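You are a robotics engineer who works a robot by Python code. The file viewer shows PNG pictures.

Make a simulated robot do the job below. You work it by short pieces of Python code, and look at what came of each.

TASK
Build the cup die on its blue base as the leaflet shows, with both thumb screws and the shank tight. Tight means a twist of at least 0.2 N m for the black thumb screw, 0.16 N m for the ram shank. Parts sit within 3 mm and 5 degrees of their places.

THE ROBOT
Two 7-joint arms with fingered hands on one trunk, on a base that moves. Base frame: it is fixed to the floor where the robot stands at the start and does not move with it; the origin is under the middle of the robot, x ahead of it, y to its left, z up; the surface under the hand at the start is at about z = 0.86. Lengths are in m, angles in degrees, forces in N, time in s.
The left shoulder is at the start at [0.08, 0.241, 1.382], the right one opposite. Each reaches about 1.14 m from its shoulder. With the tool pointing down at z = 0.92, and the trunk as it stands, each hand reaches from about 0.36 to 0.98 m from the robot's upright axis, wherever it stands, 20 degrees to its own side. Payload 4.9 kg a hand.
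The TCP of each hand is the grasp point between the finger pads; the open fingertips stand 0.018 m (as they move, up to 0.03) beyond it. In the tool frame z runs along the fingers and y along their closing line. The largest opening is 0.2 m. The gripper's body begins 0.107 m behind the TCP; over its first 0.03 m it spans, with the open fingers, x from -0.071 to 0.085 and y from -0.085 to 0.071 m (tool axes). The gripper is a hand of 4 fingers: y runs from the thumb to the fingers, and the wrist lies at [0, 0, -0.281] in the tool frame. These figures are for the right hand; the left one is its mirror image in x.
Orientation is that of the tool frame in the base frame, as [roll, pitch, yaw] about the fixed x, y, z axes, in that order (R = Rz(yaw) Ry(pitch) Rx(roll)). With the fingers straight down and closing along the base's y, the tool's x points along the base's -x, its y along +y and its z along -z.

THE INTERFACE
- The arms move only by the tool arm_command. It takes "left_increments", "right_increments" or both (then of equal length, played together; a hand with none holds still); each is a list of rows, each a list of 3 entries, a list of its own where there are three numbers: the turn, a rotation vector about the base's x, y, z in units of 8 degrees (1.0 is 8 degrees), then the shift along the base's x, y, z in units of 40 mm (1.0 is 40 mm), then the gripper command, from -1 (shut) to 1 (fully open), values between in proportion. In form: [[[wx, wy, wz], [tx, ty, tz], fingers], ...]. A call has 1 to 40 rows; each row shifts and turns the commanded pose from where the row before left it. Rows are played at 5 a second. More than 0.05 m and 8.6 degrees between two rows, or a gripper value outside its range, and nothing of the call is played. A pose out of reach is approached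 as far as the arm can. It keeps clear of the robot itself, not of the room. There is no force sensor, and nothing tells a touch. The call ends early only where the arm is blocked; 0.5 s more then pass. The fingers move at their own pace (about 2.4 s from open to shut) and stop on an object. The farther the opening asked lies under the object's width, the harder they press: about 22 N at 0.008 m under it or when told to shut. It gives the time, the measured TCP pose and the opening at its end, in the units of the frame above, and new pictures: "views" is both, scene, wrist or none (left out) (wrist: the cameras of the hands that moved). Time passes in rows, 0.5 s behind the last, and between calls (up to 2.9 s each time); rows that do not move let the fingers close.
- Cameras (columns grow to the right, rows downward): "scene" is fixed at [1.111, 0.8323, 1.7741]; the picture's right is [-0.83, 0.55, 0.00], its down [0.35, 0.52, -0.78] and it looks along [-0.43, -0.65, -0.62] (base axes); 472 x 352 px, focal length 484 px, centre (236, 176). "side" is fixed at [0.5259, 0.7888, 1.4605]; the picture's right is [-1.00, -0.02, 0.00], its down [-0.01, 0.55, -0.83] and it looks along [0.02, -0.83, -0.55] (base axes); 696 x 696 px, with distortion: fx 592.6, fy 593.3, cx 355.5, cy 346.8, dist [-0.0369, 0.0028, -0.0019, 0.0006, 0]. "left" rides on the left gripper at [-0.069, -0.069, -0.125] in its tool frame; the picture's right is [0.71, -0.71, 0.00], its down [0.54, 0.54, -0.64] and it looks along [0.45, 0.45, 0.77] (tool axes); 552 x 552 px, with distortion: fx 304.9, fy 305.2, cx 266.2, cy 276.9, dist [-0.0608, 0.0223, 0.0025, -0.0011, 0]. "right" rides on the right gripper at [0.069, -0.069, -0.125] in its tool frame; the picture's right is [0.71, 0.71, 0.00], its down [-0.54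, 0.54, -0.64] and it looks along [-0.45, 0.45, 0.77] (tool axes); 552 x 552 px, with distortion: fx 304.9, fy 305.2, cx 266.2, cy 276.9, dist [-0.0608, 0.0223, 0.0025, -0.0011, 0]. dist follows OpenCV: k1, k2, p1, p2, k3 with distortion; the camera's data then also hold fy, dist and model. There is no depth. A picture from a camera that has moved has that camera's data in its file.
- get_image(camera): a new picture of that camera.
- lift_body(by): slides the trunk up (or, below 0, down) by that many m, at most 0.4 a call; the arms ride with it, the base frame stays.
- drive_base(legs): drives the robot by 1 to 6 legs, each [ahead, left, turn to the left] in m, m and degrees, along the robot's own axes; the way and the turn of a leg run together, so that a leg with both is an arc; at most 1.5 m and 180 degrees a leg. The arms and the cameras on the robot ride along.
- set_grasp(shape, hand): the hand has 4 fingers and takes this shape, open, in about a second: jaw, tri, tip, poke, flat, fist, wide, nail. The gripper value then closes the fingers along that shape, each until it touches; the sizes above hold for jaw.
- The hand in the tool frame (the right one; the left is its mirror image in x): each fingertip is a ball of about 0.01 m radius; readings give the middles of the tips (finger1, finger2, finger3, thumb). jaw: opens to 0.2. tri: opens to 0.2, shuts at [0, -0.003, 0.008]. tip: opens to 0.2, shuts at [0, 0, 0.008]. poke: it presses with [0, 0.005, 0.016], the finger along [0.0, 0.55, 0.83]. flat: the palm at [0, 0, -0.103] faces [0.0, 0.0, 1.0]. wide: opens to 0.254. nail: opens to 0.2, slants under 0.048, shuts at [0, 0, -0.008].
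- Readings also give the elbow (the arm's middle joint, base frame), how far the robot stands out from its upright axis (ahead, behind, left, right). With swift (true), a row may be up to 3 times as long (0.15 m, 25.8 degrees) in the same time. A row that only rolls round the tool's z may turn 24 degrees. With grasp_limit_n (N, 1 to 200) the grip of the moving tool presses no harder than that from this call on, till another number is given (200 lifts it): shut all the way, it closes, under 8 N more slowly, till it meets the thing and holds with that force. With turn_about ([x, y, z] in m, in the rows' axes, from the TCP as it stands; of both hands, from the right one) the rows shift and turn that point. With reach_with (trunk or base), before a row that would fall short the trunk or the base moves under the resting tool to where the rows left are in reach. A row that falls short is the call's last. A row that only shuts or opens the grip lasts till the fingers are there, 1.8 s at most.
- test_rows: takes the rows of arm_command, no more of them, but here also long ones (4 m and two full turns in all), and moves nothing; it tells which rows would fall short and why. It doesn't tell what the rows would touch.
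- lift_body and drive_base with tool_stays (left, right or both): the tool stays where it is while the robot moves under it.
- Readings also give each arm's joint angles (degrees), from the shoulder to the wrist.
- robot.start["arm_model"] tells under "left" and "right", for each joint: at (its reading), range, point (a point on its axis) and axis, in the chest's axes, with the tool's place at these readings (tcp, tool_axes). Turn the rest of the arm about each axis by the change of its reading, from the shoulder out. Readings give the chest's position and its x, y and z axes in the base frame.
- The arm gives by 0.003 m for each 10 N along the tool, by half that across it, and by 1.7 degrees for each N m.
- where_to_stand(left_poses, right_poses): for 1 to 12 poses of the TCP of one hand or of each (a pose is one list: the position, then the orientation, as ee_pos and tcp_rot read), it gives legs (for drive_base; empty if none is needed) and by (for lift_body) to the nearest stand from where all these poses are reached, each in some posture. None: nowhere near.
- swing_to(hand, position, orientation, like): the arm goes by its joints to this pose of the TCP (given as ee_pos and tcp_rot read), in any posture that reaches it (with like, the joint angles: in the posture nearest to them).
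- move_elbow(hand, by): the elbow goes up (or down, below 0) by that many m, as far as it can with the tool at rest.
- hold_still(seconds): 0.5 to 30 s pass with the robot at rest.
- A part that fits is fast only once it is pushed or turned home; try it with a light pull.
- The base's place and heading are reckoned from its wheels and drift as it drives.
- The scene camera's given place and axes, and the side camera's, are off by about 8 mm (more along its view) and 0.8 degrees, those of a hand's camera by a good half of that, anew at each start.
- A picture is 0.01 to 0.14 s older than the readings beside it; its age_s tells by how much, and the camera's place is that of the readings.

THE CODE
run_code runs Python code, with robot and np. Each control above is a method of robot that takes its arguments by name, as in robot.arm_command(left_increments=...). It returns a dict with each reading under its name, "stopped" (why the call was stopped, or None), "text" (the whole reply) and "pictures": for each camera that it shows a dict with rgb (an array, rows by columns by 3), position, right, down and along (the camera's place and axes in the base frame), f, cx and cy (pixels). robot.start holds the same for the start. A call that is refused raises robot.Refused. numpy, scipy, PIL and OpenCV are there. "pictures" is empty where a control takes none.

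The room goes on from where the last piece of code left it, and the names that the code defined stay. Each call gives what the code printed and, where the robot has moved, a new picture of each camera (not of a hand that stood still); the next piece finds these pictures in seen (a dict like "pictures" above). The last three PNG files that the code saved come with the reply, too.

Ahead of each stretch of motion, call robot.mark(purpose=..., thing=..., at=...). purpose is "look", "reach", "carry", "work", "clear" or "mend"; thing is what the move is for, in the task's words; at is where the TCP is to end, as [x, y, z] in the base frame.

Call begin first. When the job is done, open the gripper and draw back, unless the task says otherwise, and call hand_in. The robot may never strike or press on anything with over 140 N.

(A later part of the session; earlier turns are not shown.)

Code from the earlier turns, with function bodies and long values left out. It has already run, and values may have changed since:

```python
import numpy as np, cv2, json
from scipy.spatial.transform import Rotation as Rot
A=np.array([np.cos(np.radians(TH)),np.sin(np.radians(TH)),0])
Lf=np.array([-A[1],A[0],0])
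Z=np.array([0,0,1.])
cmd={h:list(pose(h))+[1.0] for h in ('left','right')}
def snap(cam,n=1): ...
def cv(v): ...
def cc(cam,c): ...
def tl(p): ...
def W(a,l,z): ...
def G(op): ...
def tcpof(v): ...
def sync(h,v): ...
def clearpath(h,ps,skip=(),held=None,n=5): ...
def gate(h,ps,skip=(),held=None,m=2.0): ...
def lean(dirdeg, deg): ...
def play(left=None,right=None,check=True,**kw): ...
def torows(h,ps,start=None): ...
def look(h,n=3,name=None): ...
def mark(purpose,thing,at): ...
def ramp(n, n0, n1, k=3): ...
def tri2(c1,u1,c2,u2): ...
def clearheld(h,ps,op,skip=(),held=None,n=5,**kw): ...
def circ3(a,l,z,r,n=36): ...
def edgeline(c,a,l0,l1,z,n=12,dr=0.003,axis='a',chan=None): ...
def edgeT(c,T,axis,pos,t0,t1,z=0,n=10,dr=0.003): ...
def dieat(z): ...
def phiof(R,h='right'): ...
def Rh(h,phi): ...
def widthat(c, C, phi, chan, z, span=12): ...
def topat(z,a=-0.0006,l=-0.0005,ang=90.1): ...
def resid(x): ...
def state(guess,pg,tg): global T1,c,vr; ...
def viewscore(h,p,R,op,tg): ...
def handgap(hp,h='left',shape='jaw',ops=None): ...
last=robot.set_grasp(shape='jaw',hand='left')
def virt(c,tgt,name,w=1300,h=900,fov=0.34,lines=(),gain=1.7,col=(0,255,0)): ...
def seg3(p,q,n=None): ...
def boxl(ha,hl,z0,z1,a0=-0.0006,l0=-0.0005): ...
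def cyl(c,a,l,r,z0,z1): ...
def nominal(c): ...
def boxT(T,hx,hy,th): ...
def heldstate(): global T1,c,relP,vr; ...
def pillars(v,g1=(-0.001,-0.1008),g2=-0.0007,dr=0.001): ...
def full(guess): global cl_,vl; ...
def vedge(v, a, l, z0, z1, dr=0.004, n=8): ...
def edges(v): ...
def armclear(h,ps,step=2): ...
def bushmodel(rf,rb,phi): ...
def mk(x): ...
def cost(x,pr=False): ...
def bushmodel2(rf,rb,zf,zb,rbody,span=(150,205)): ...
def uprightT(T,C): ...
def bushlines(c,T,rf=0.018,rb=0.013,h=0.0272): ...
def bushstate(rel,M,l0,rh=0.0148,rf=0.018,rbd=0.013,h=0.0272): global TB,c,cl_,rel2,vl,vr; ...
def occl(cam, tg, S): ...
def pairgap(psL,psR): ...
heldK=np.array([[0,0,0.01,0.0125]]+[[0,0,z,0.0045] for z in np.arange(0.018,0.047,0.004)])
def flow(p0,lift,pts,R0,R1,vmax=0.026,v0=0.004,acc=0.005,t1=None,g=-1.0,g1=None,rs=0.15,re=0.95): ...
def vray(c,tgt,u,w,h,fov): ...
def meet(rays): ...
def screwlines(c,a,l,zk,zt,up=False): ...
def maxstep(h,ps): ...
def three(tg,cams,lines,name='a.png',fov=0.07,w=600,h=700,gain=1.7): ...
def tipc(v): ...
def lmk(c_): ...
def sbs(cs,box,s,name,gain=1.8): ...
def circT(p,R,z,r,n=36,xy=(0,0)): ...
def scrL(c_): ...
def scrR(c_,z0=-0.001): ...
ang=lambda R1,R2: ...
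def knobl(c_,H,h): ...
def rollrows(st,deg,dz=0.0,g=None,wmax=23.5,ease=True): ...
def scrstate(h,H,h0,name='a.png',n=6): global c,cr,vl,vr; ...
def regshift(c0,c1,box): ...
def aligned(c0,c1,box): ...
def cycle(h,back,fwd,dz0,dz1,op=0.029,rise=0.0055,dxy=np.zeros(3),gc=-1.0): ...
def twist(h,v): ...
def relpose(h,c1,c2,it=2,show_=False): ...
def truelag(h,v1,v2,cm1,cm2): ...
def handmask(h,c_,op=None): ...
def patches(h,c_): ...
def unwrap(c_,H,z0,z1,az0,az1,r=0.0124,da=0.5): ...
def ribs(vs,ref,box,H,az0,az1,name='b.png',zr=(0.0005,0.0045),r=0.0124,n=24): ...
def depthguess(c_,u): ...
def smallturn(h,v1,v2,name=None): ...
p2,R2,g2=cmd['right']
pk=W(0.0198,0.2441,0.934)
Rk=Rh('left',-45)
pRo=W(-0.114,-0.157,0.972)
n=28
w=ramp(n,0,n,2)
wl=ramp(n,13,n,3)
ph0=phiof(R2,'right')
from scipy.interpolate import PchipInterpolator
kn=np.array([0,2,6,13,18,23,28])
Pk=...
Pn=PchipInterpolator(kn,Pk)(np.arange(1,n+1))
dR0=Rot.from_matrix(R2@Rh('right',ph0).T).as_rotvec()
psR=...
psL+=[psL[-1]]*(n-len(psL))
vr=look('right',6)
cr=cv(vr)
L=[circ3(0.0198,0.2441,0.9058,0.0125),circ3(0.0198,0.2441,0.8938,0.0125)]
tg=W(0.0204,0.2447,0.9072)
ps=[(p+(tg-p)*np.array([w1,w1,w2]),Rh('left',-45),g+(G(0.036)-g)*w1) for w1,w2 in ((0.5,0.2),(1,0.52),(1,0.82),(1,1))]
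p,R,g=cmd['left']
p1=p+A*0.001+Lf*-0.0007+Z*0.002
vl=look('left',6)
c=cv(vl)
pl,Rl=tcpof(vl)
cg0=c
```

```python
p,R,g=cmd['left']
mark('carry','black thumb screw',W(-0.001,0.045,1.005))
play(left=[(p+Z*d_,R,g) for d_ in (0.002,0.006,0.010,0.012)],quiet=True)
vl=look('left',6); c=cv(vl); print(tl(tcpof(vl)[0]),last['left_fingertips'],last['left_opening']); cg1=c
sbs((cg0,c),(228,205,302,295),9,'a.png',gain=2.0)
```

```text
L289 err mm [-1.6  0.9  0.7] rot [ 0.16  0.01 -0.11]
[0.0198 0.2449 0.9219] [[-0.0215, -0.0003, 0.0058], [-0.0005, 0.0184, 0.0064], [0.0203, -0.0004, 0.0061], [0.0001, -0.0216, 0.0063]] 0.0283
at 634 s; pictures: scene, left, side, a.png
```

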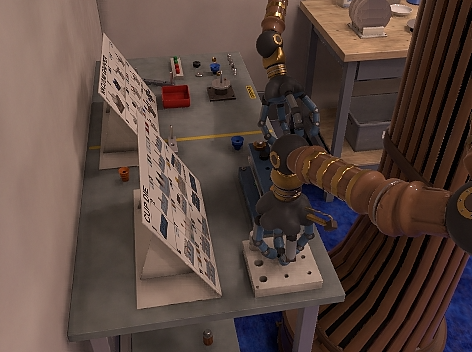

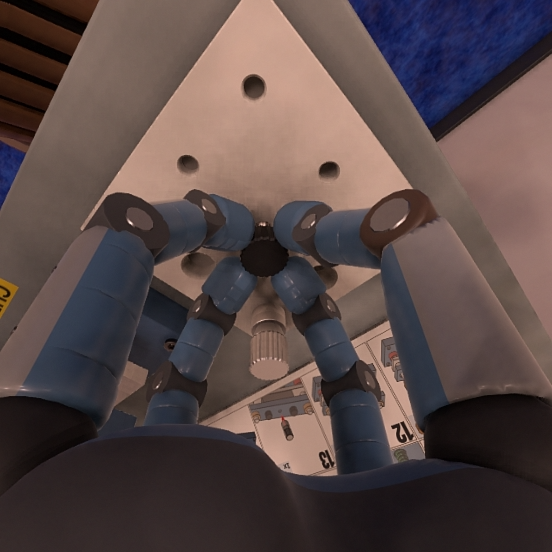

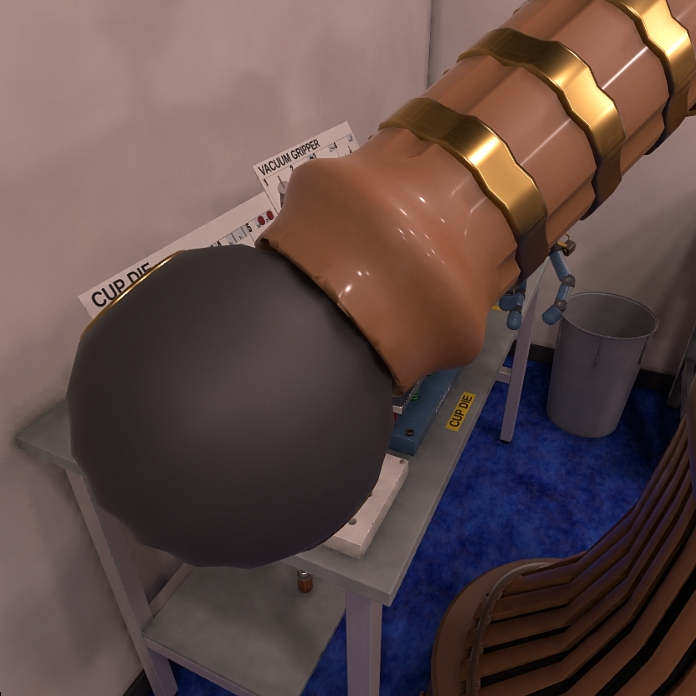

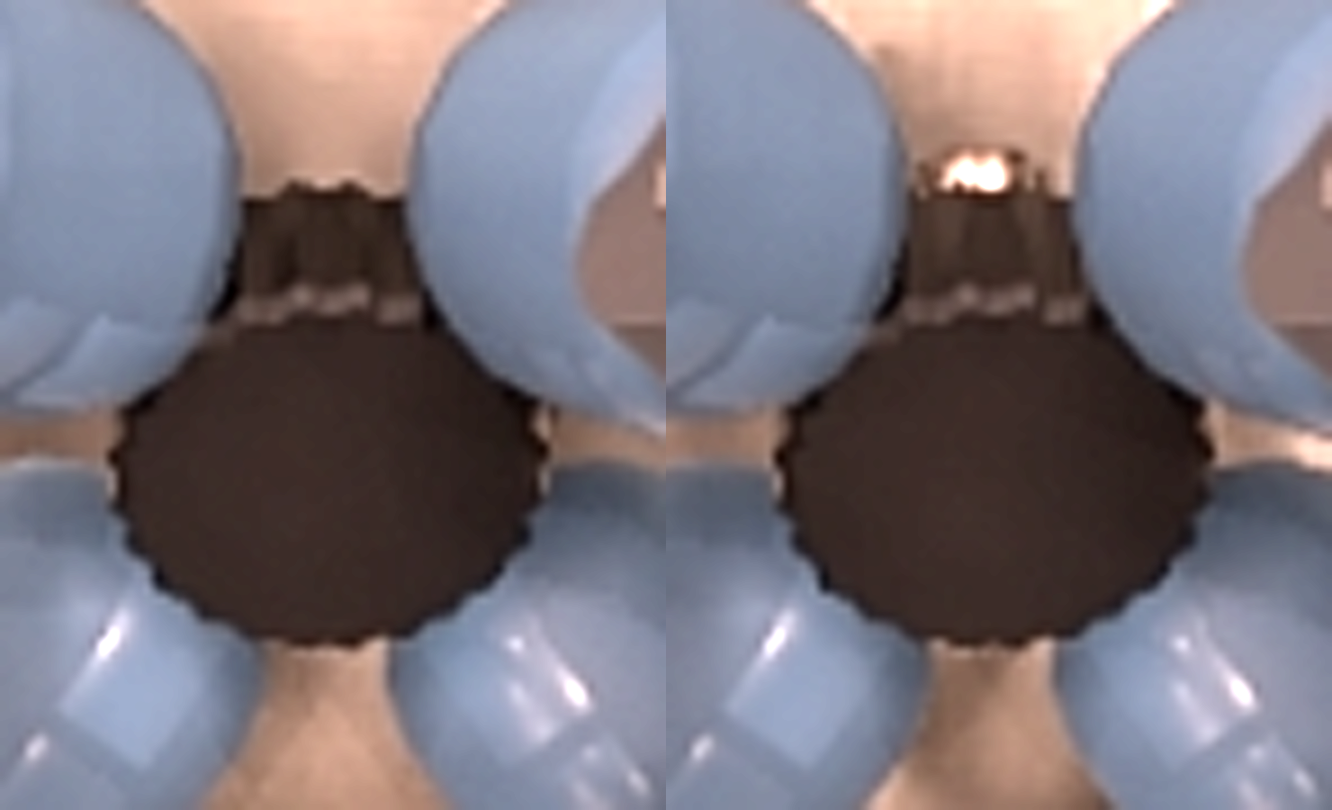

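```python
p,R,g=cmd['left']
play(left=[(p+Z*d_,R,g) for d_ in (0.004,0.011,0.018,0.024,0.027)],quiet=True)
vl=look('left',6); c=cv(vl); print(tl(tcpof(vl)[0]),last['left_fingertips'],last['left_opening']); cg2=c
sbs((cg0,c),(228,195,302,295),9,'a.png',gain=2.0)
HL=W(-0.001,0.045,0.9785)
p,R,g=cmd['left']; n=30; w=ramp(n,0,n,3); ph1=125
kn=np.array([0,4,10,16,21,26,30]); Pk=np.array([p,p+Z*0.022+Lf*-0.003,W(0.012,0.215,1.012),W(0.004,0.16,1.05),W(0.0,0.108,1.062),W(-0.001,0.062,1.052),HL+Z*0.057])
Pn=PchipInterpolator(kn,Pk)(w*n); ph0=phiof(R,'left')
ps=[(Pn[i],Rh('left',ph0+(ph1-ph0)*w[i]),g) for i in range(n)]
print(maxstep('left',ps),clearheld('left',ps,0.021,skip=('k2',),held=heldK),handgap(ps,h='left'))
print(robot.test_rows(left_increments=torows('left',ps))['text'])
```

```text
L290 err mm [-0.7  2.3 -0. ] rot [ 0.14  0.02 -0.09]
[0.0207 0.2463 0.9482] [[-0.0215, -0.0003, 0.0058], [-0.0005, 0.0184, 0.0064], [0.0203, -0.0004, 0.0061], [0.0001, -0.0216, 0.0063]] 0.0283
(np.float64(13.5), np.float64(6.3)) [(6.2, 'topp'), (9.4, 'tray'), (11.8, 'pL'), (18.8, 'B2s'), (26.3, 'die')] 122.3
every row is in reach
left fingertips at the last pose, as now bent (base frame): [[0.483, 0.059, 1.029], [0.476, 0.087, 1.029], [0.449, 0.083, 1.029], [0.454, 0.054, 1.028]]
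at 635 s; pictures: scene, left, side, a.png
```

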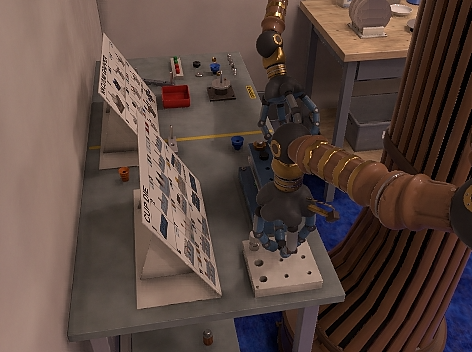

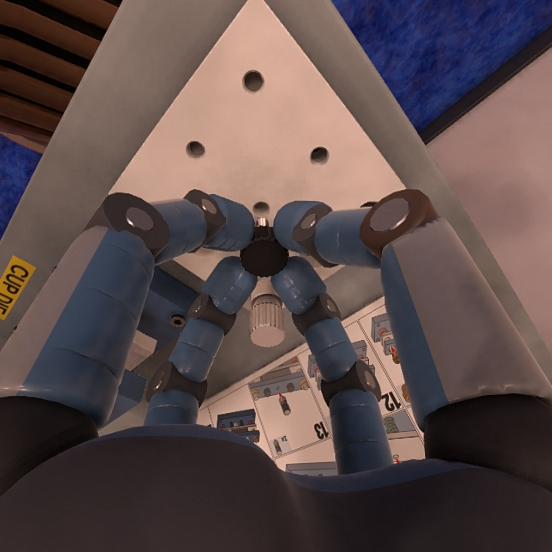

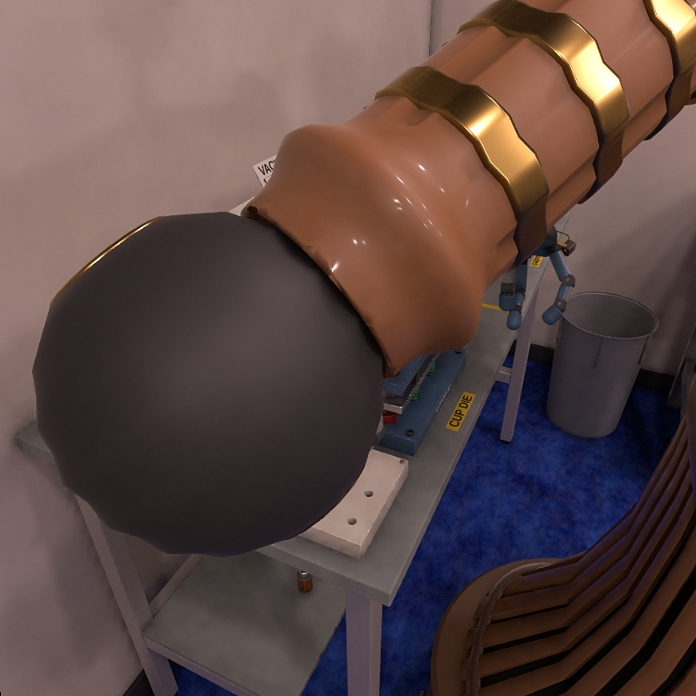

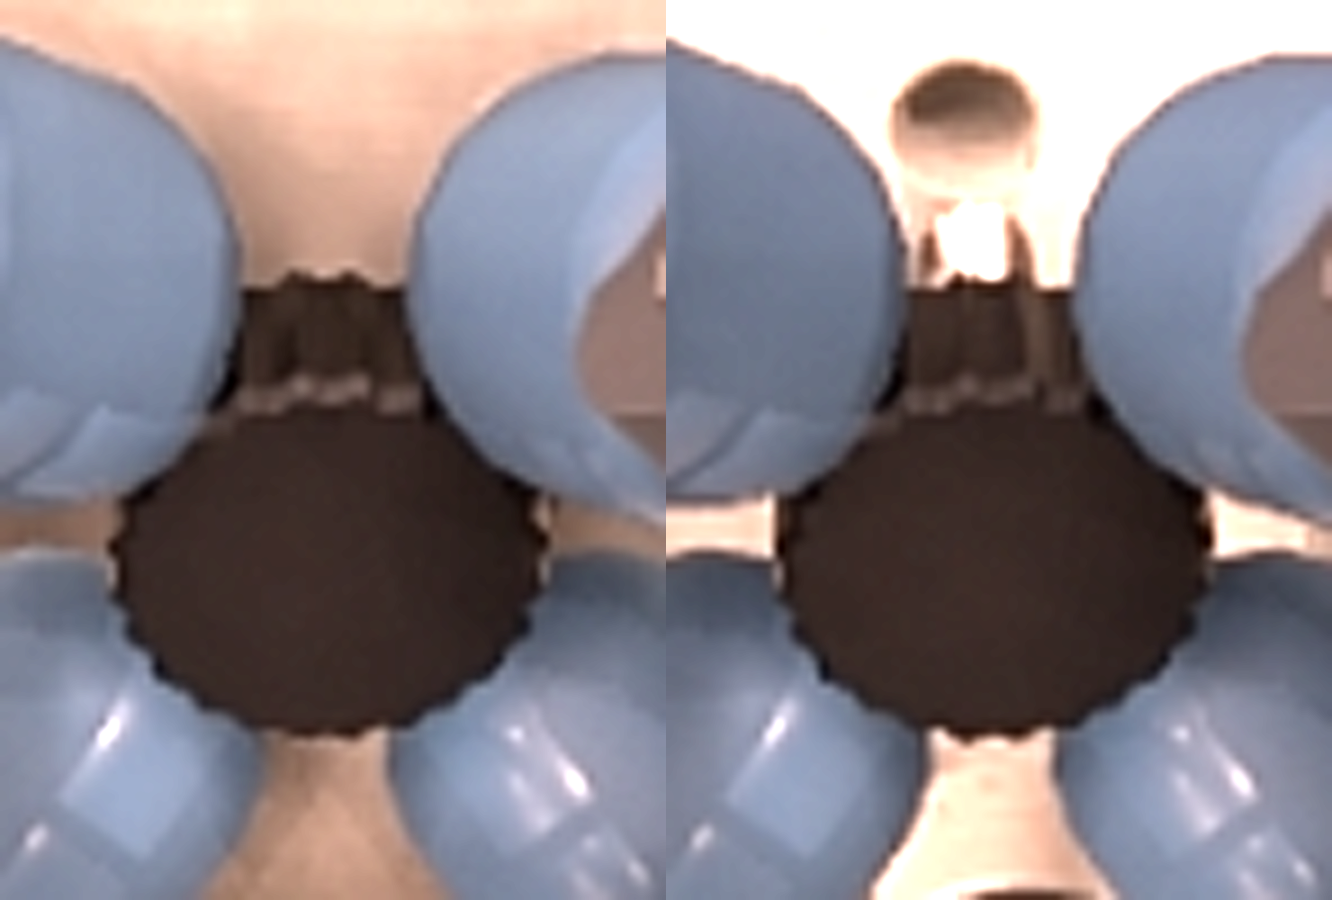

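```python
play(left=ps)
vl=look('left',6); vr=look('right',6); c=cv(vl); cr=cv(vr); sd=cc('side',snap('side',6)); pl,Rl=tcpof(vl); print(tl(pl),last['left_fingertips'],last['left_opening'])
three(HL+Z*0.014,(c,cr,sd),lambda c_:[],fov=0.05,w=600,h=800,gain=2.2)
sbs((cg0,c),(228,195,302,295),9,'b.png',gain=2.0)
for c_ in (c,cr,sd):
    d=HL-c_['position']; print('az',np.degrees(np.arctan2(d@Lf,d@A)),'el',np.degrees(np.arcsin(d[2]/np.linalg.norm(d))),np.linalg.norm(d))
```

```text
t 641.4 stopped None
left pos [0.4643 0.0689 1.0342] err mm [-0.3  0.1 -1.3] rot err [0.4 0.2 0.1] open 0.0283 q [40.8, 50.6, -106.5, 130.0, 49.8, -104.1, 167.2]
L291 err mm [ 0.1 -0.1 -0.7] rot [0.38 0.2  0.08]
R292 err mm [-1.4  0.3 -0.5] rot [ 0.03 -0.05  0.04]
[-0.0009  0.0449  1.0348] [[-0.0215, -0.0003, 0.0058], [-0.0001, 0.0204, 0.0078], [0.0187, 0.0005, 0.0065], [0.0006, -0.0216, 0.0068]] 0.0283
az 124.55490774124672 el -61.92795078250635 0.20650014496021174
az 64.1101349355087 el -6.50348475580541 0.39210106913642573
az -69.99218809911652 el -33.65815861967131 0.8754682169575375
at 641 s; pictures: scene, left, side, a.png, b.png
```

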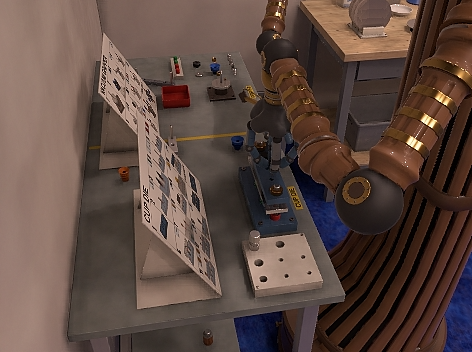

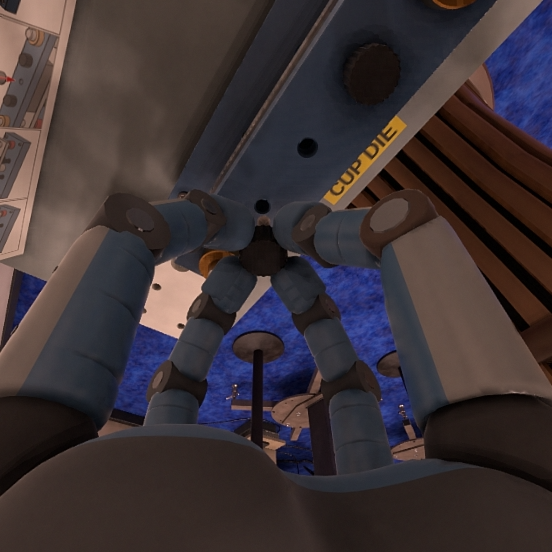

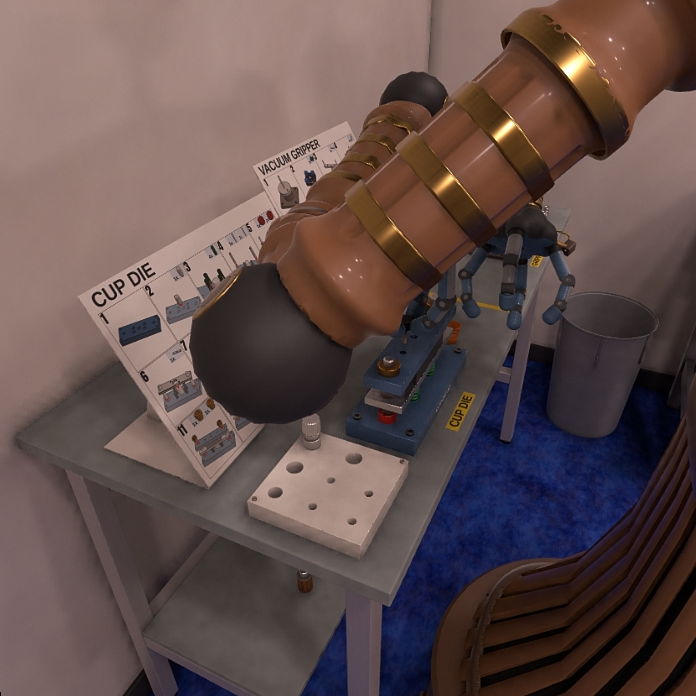

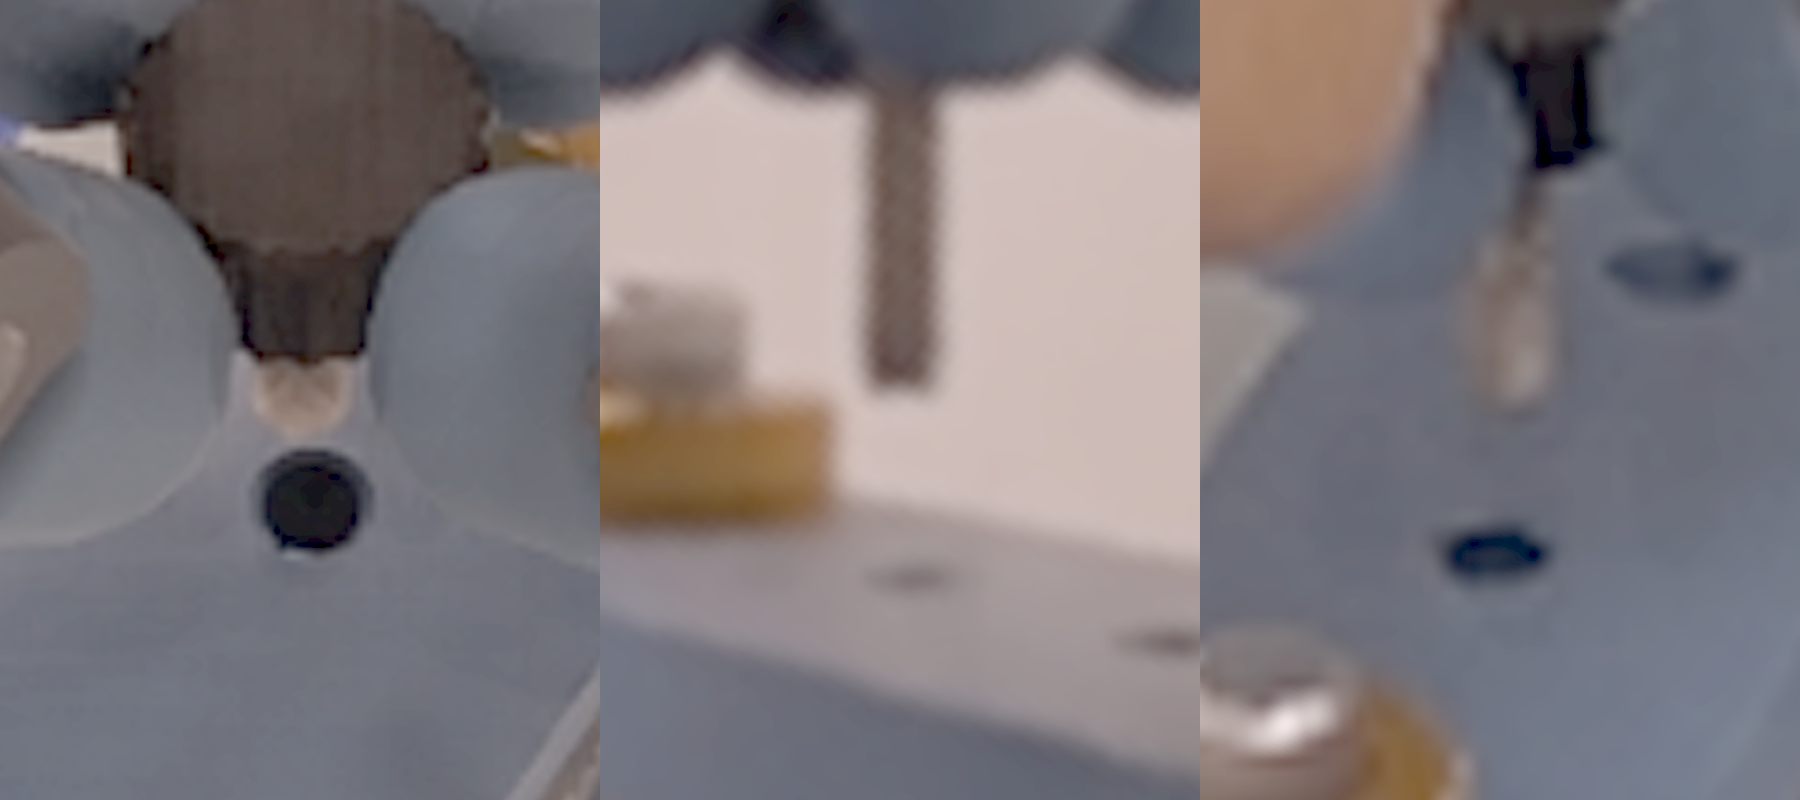

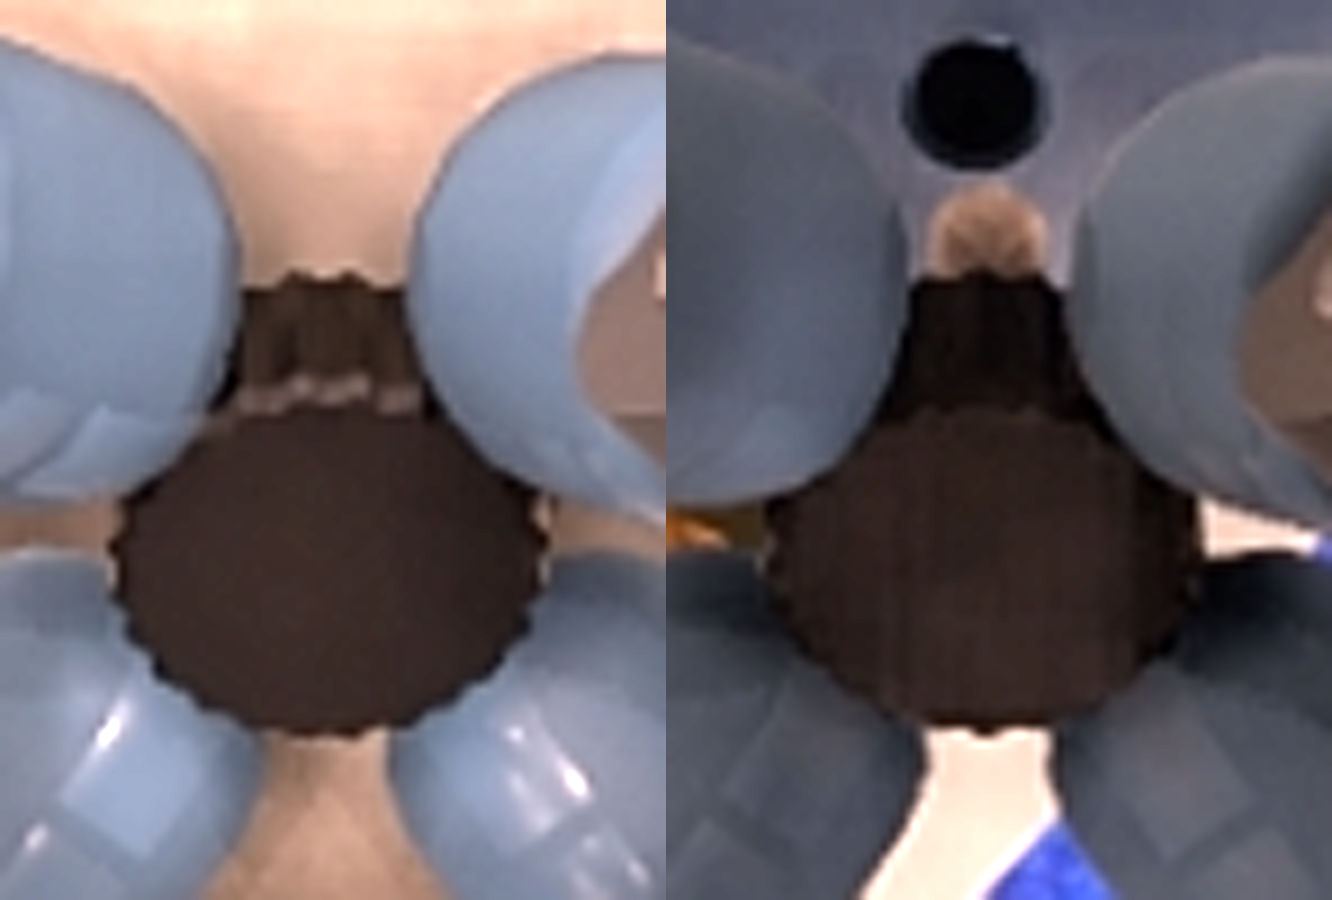

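```python
p,R,g=cmd['left']
tilt=Rot.align_vectors([-Z],[Rl[:,2]])[0].as_matrix(); R1=tilt@R
dtip=(tilt@Rl[:,2]-Rl[:,2])*0.0445; print('tip shift by uprighting',np.round([dtip@A,dtip@Lf],4))
dl_=A*0.00115+Lf*0.0003-dtip*[1,1,0]
ps=[(p+dl_*w1-Z*dz,R1,g) for w1,dz in ((0.6,0.003),(1,0.007),(1,0.011),(1,0.0138))]
play(left=ps,quiet=True)
vl=look('left',6); vr=look('right',6); c=cv(vl); cr=cv(vr); sd=cc('side',snap('side',6)); pl,Rl=tcpof(vl); print(tl(pl),last['left_fingertips'])
three(HL+Z*0.012,(c,cr,sd),lambda c_:[],fov=0.05,w=600,h=800,gain=2.2)
```

```text
tip shift by uprighting [ 0.0003 -0.0002]
L293 err mm [0.2 0.6 0.7] rot [0.12 0.21 0.04]
R294 err mm [-1.5  0.4 -0.5] rot [ 0.04 -0.04  0.04]
[0.0001 0.0461 1.0224] [[-0.0215, -0.0003, 0.0058], [-0.0001, 0.0204, 0.0078], [0.0187, 0.0005, 0.0065], [0.0006, -0.0216, 0.0068]]
at 643 s; pictures: scene, left, side, a.png
```

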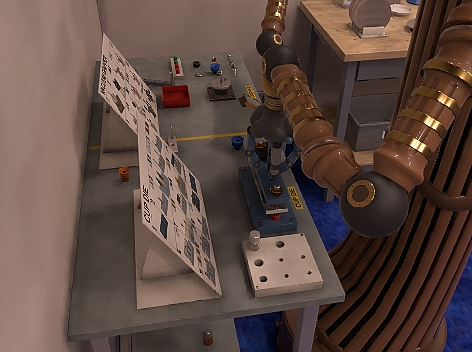

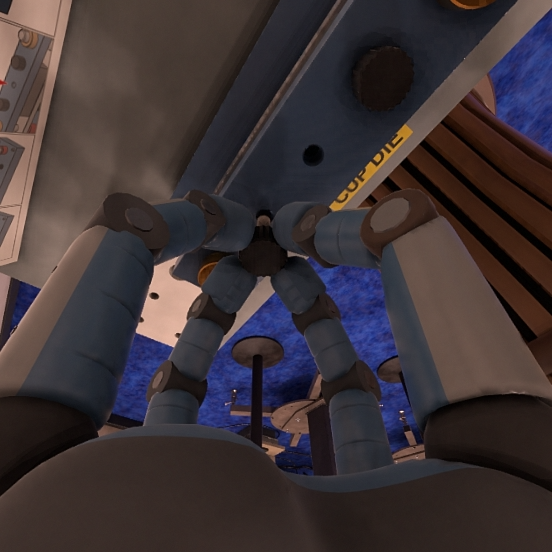

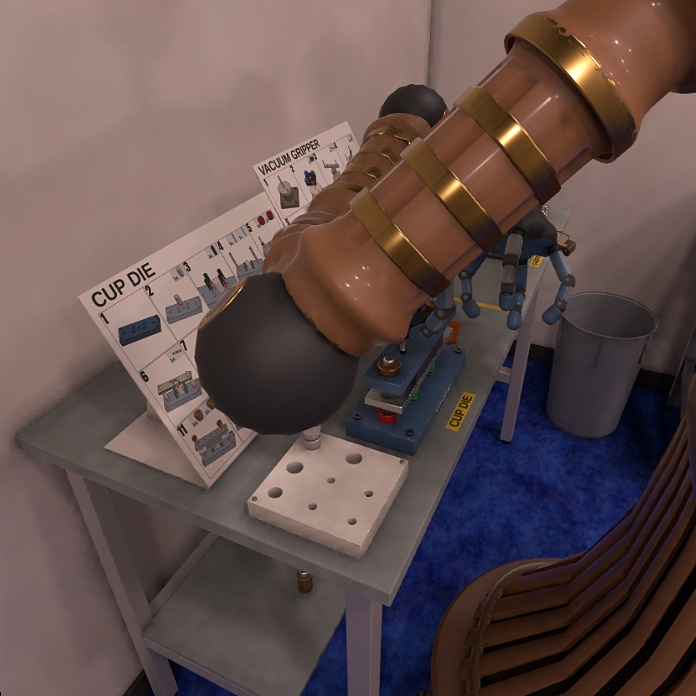

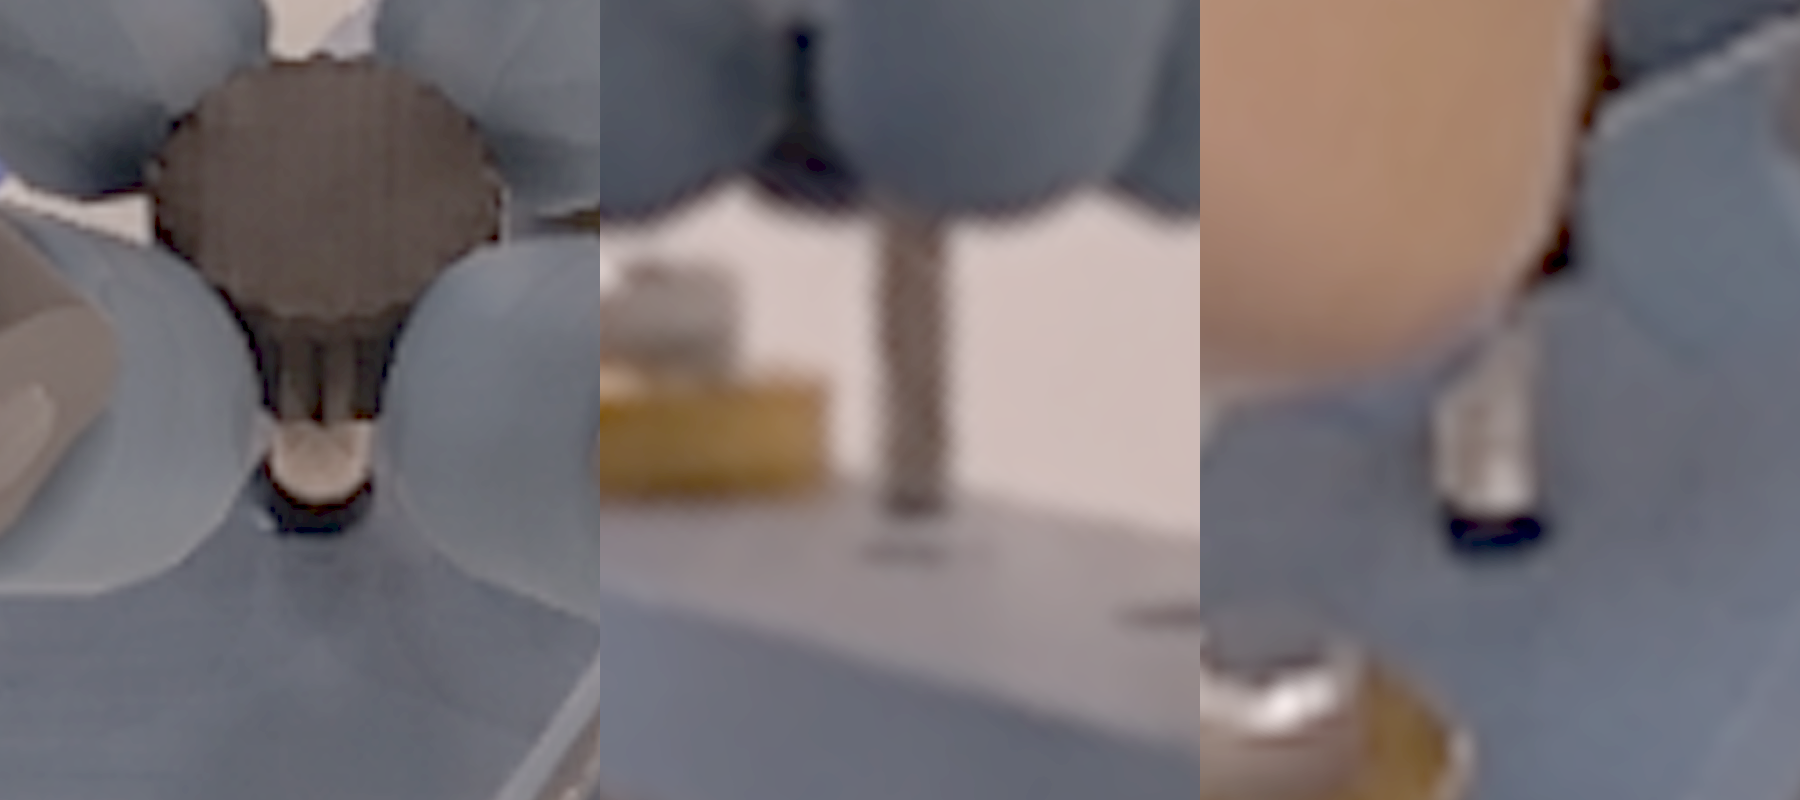

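```python
p,R,g=cmd['left']
dl_=A*-0.0003+Lf*-0.0003
ps=[(p+dl_*min(1,dz/0.004)-Z*dz,R,g) for dz in (0.002,0.005,0.009,0.014,0.019,0.0225)]
play(left=ps,quiet=True)
vl=look('left',6); vr=look('right',6); c=cv(vl); cr=cv(vr); pl,Rl=tcpof(vl); print(tl(pl),last['left_fingertips'])
three(HL+Z*0.012,(c,cr),lambda c_:[],fov=0.06,w=700,h=700,gain=2.2)
```

```text
L295 err mm [0.1 1.9 0.8] rot [ 0.08  0.26 -0.01]
R296 err mm [-1.4  0.1 -0.5] rot [-0.01 -0.03 -0.01]
[-0.0003  0.0471  1.    ] [[-0.0215, -0.0003, 0.0058], [-0.0001, 0.0204, 0.0078], [0.0208, 0.0, 0.0059], [-0.0006, -0.0216, 0.007]]
at 645 s; pictures: scene, left, side, a.png
```

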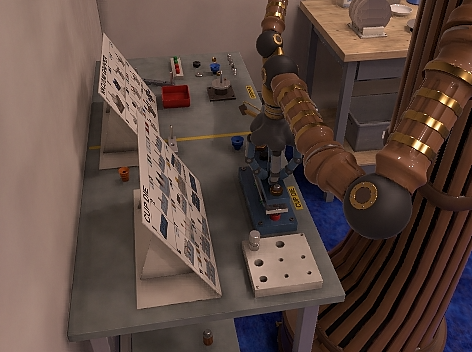

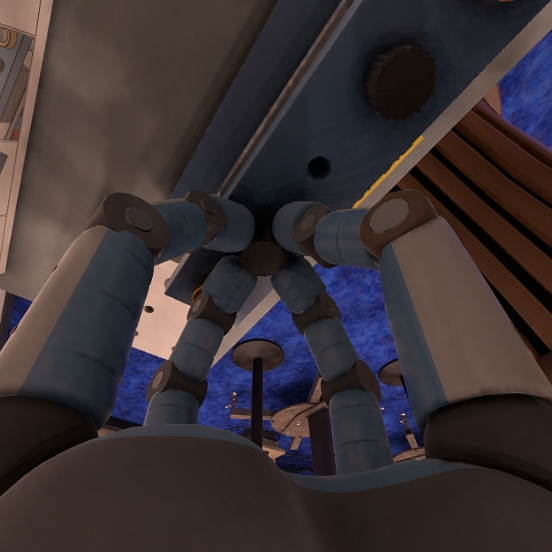

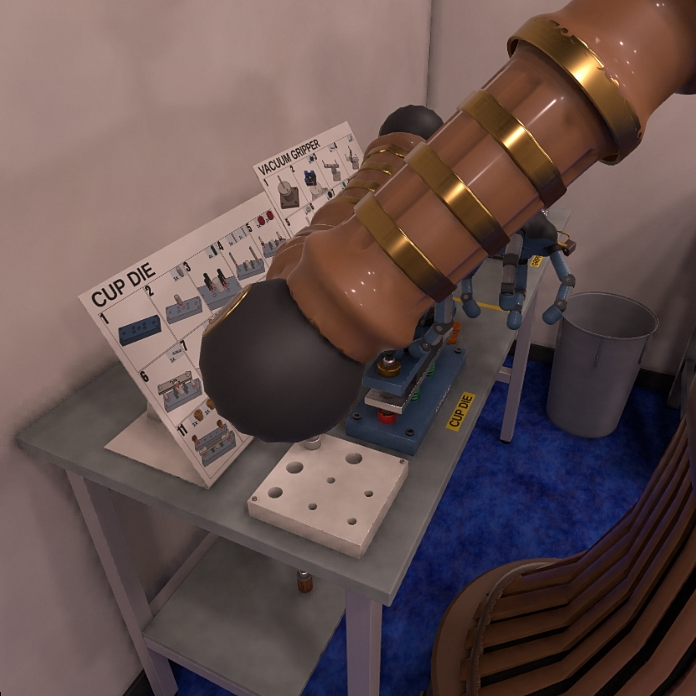

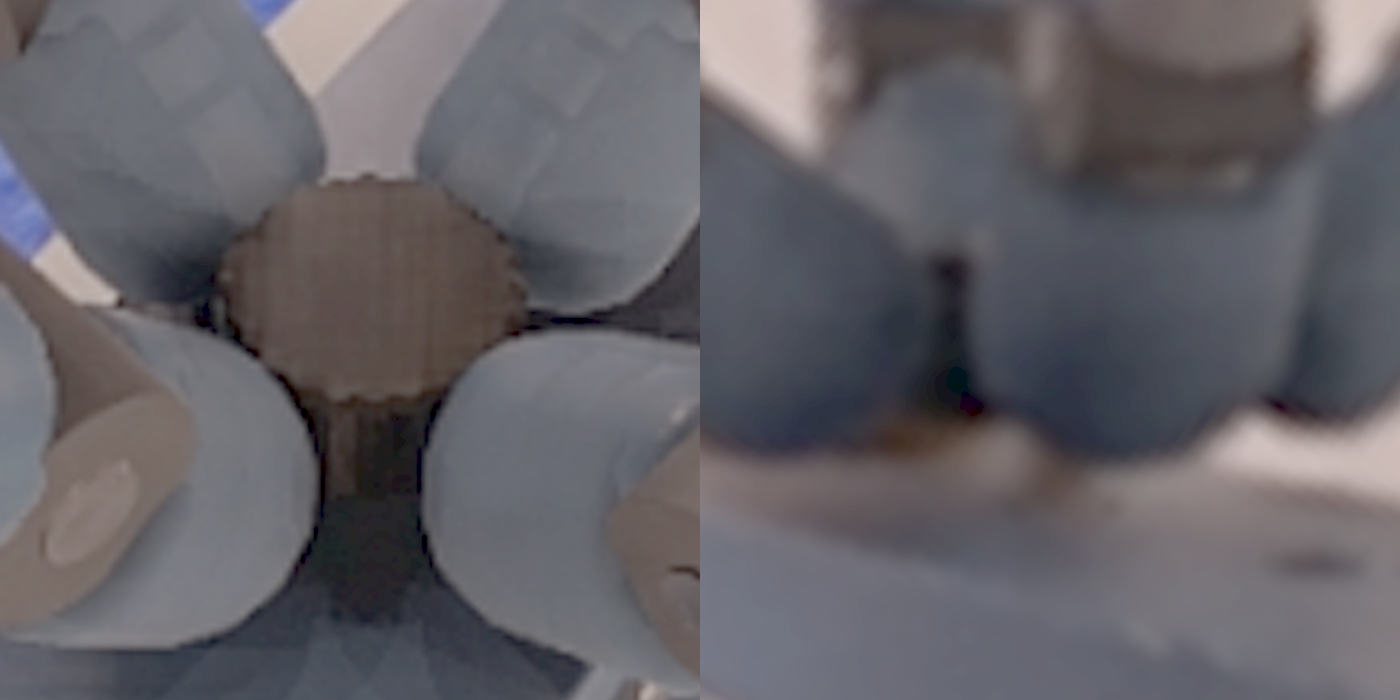

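```python
p,R,g=cmd['left']
play(left=[(p+Z*0.002,R,g),(p+Z*0.002,R,G(0.031)),(p+Z*0.002,R,G(0.031))],quiet=True)
HL=W(0.0005,0.046,0.9785)
scrstate('left',HL,0.005); print([l for l in last['text'].split('\n') if 'allow' in l]); twist('left',vl)
crefR=cr; RB=(100,225,330,330)
```

```text
L297 err mm [0.1 1.6 0.3] rot [0.09 0.26 0.02]
R298 err mm [-1.5  0.4 -0.5] rot [ 0.04 -0.05  0.05]
tcp [-0.0003  0.0468  1.0015] phi 125.0 q7 165.3 [[-0.0238, 0.0006, 0.0058], [0.0003, 0.0212, 0.0068], [0.0217, 0.0, 0.0075], [-0.0006, -0.0238, 0.0069]] 0.0299
["left joints allow a turn about the tool's z of: [360.0, -20.0]"]
phi 125.0 lag 0.02  tang [-0.6 -0.3  0.  -0.6] mean -0.4  rad [23.8 21.2 21.7 23.8]  z [5.8 6.8 7.5 6.9]  dz 0.3
at 646 s; pictures: scene, side, a.png
```

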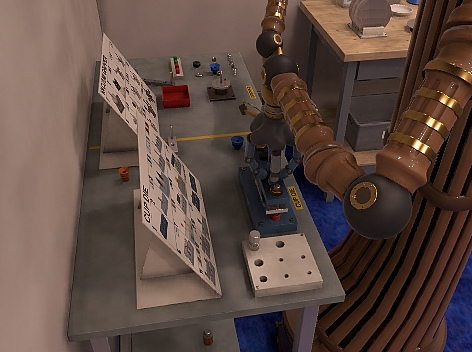

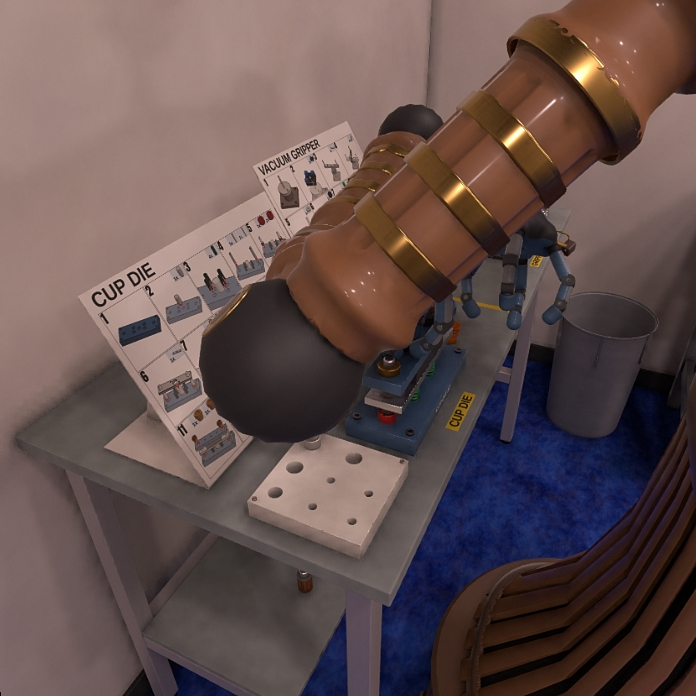

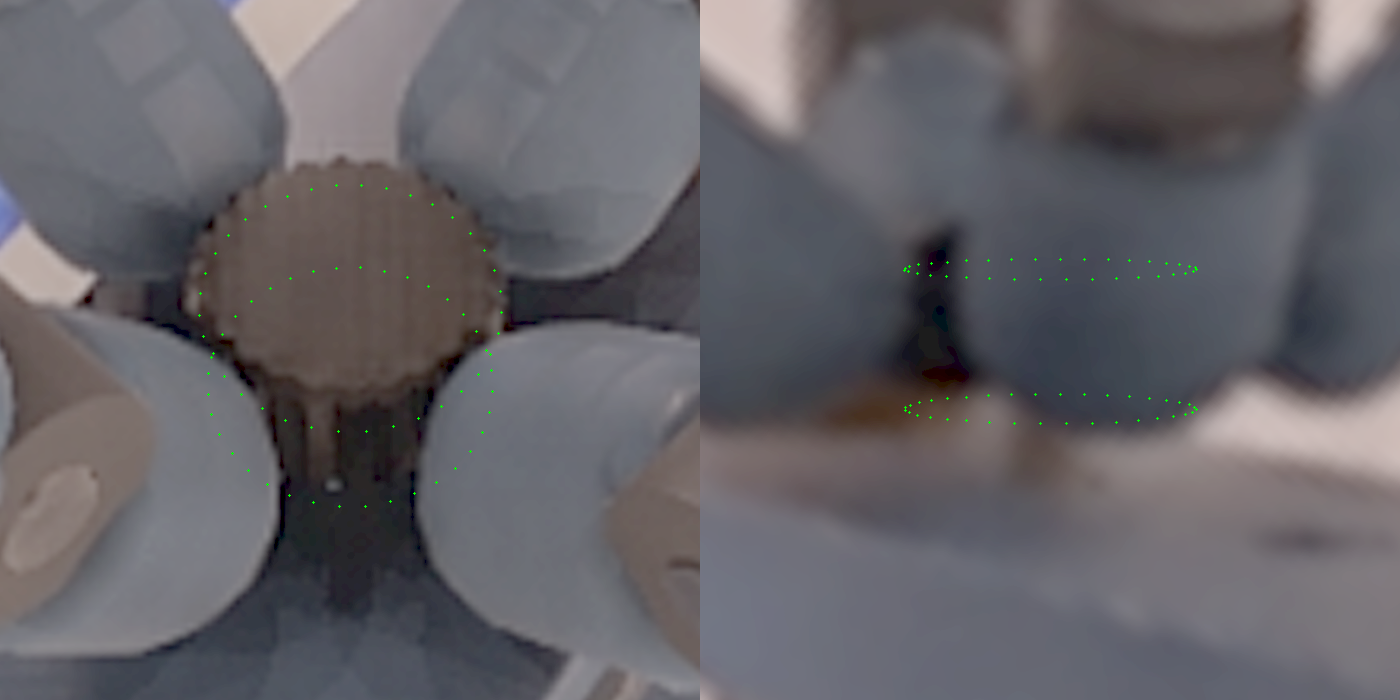

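```python
p,R,g=cmd['left']
play(left=[(p+Z*0.003,R,g),(p+Z*0.003,R,G(0.036)),(p+Z*0.003,R,G(0.036))],quiet=True)
scrstate('left',HL,0.005); twist('left',vl)
```

```text
L299 err mm [-0.6  1.5 -0.8] rot [0.13 0.17 0.05]
R300 err mm [-1.5  0.3 -0.5] rot [ 0.04 -0.04  0.04]
tcp [-0.001   0.0467  1.0034] phi 125.0 q7 165.5 [[-0.0271, 0.0001, 0.0074], [0.0003, 0.027, 0.0083], [0.0269, -0.0004, 0.0079], [0.0004, -0.0279, 0.0076]] 0.0359
phi 125.0 lag 0.05  tang [-0.1 -0.3 -0.4  0.4] mean -0.1  rad [27.1 27.  26.9 27.9]  z [7.4 8.3 7.9 7.6]  dz -0.8
at 647 s; pictures: scene, left, side, a.png
```

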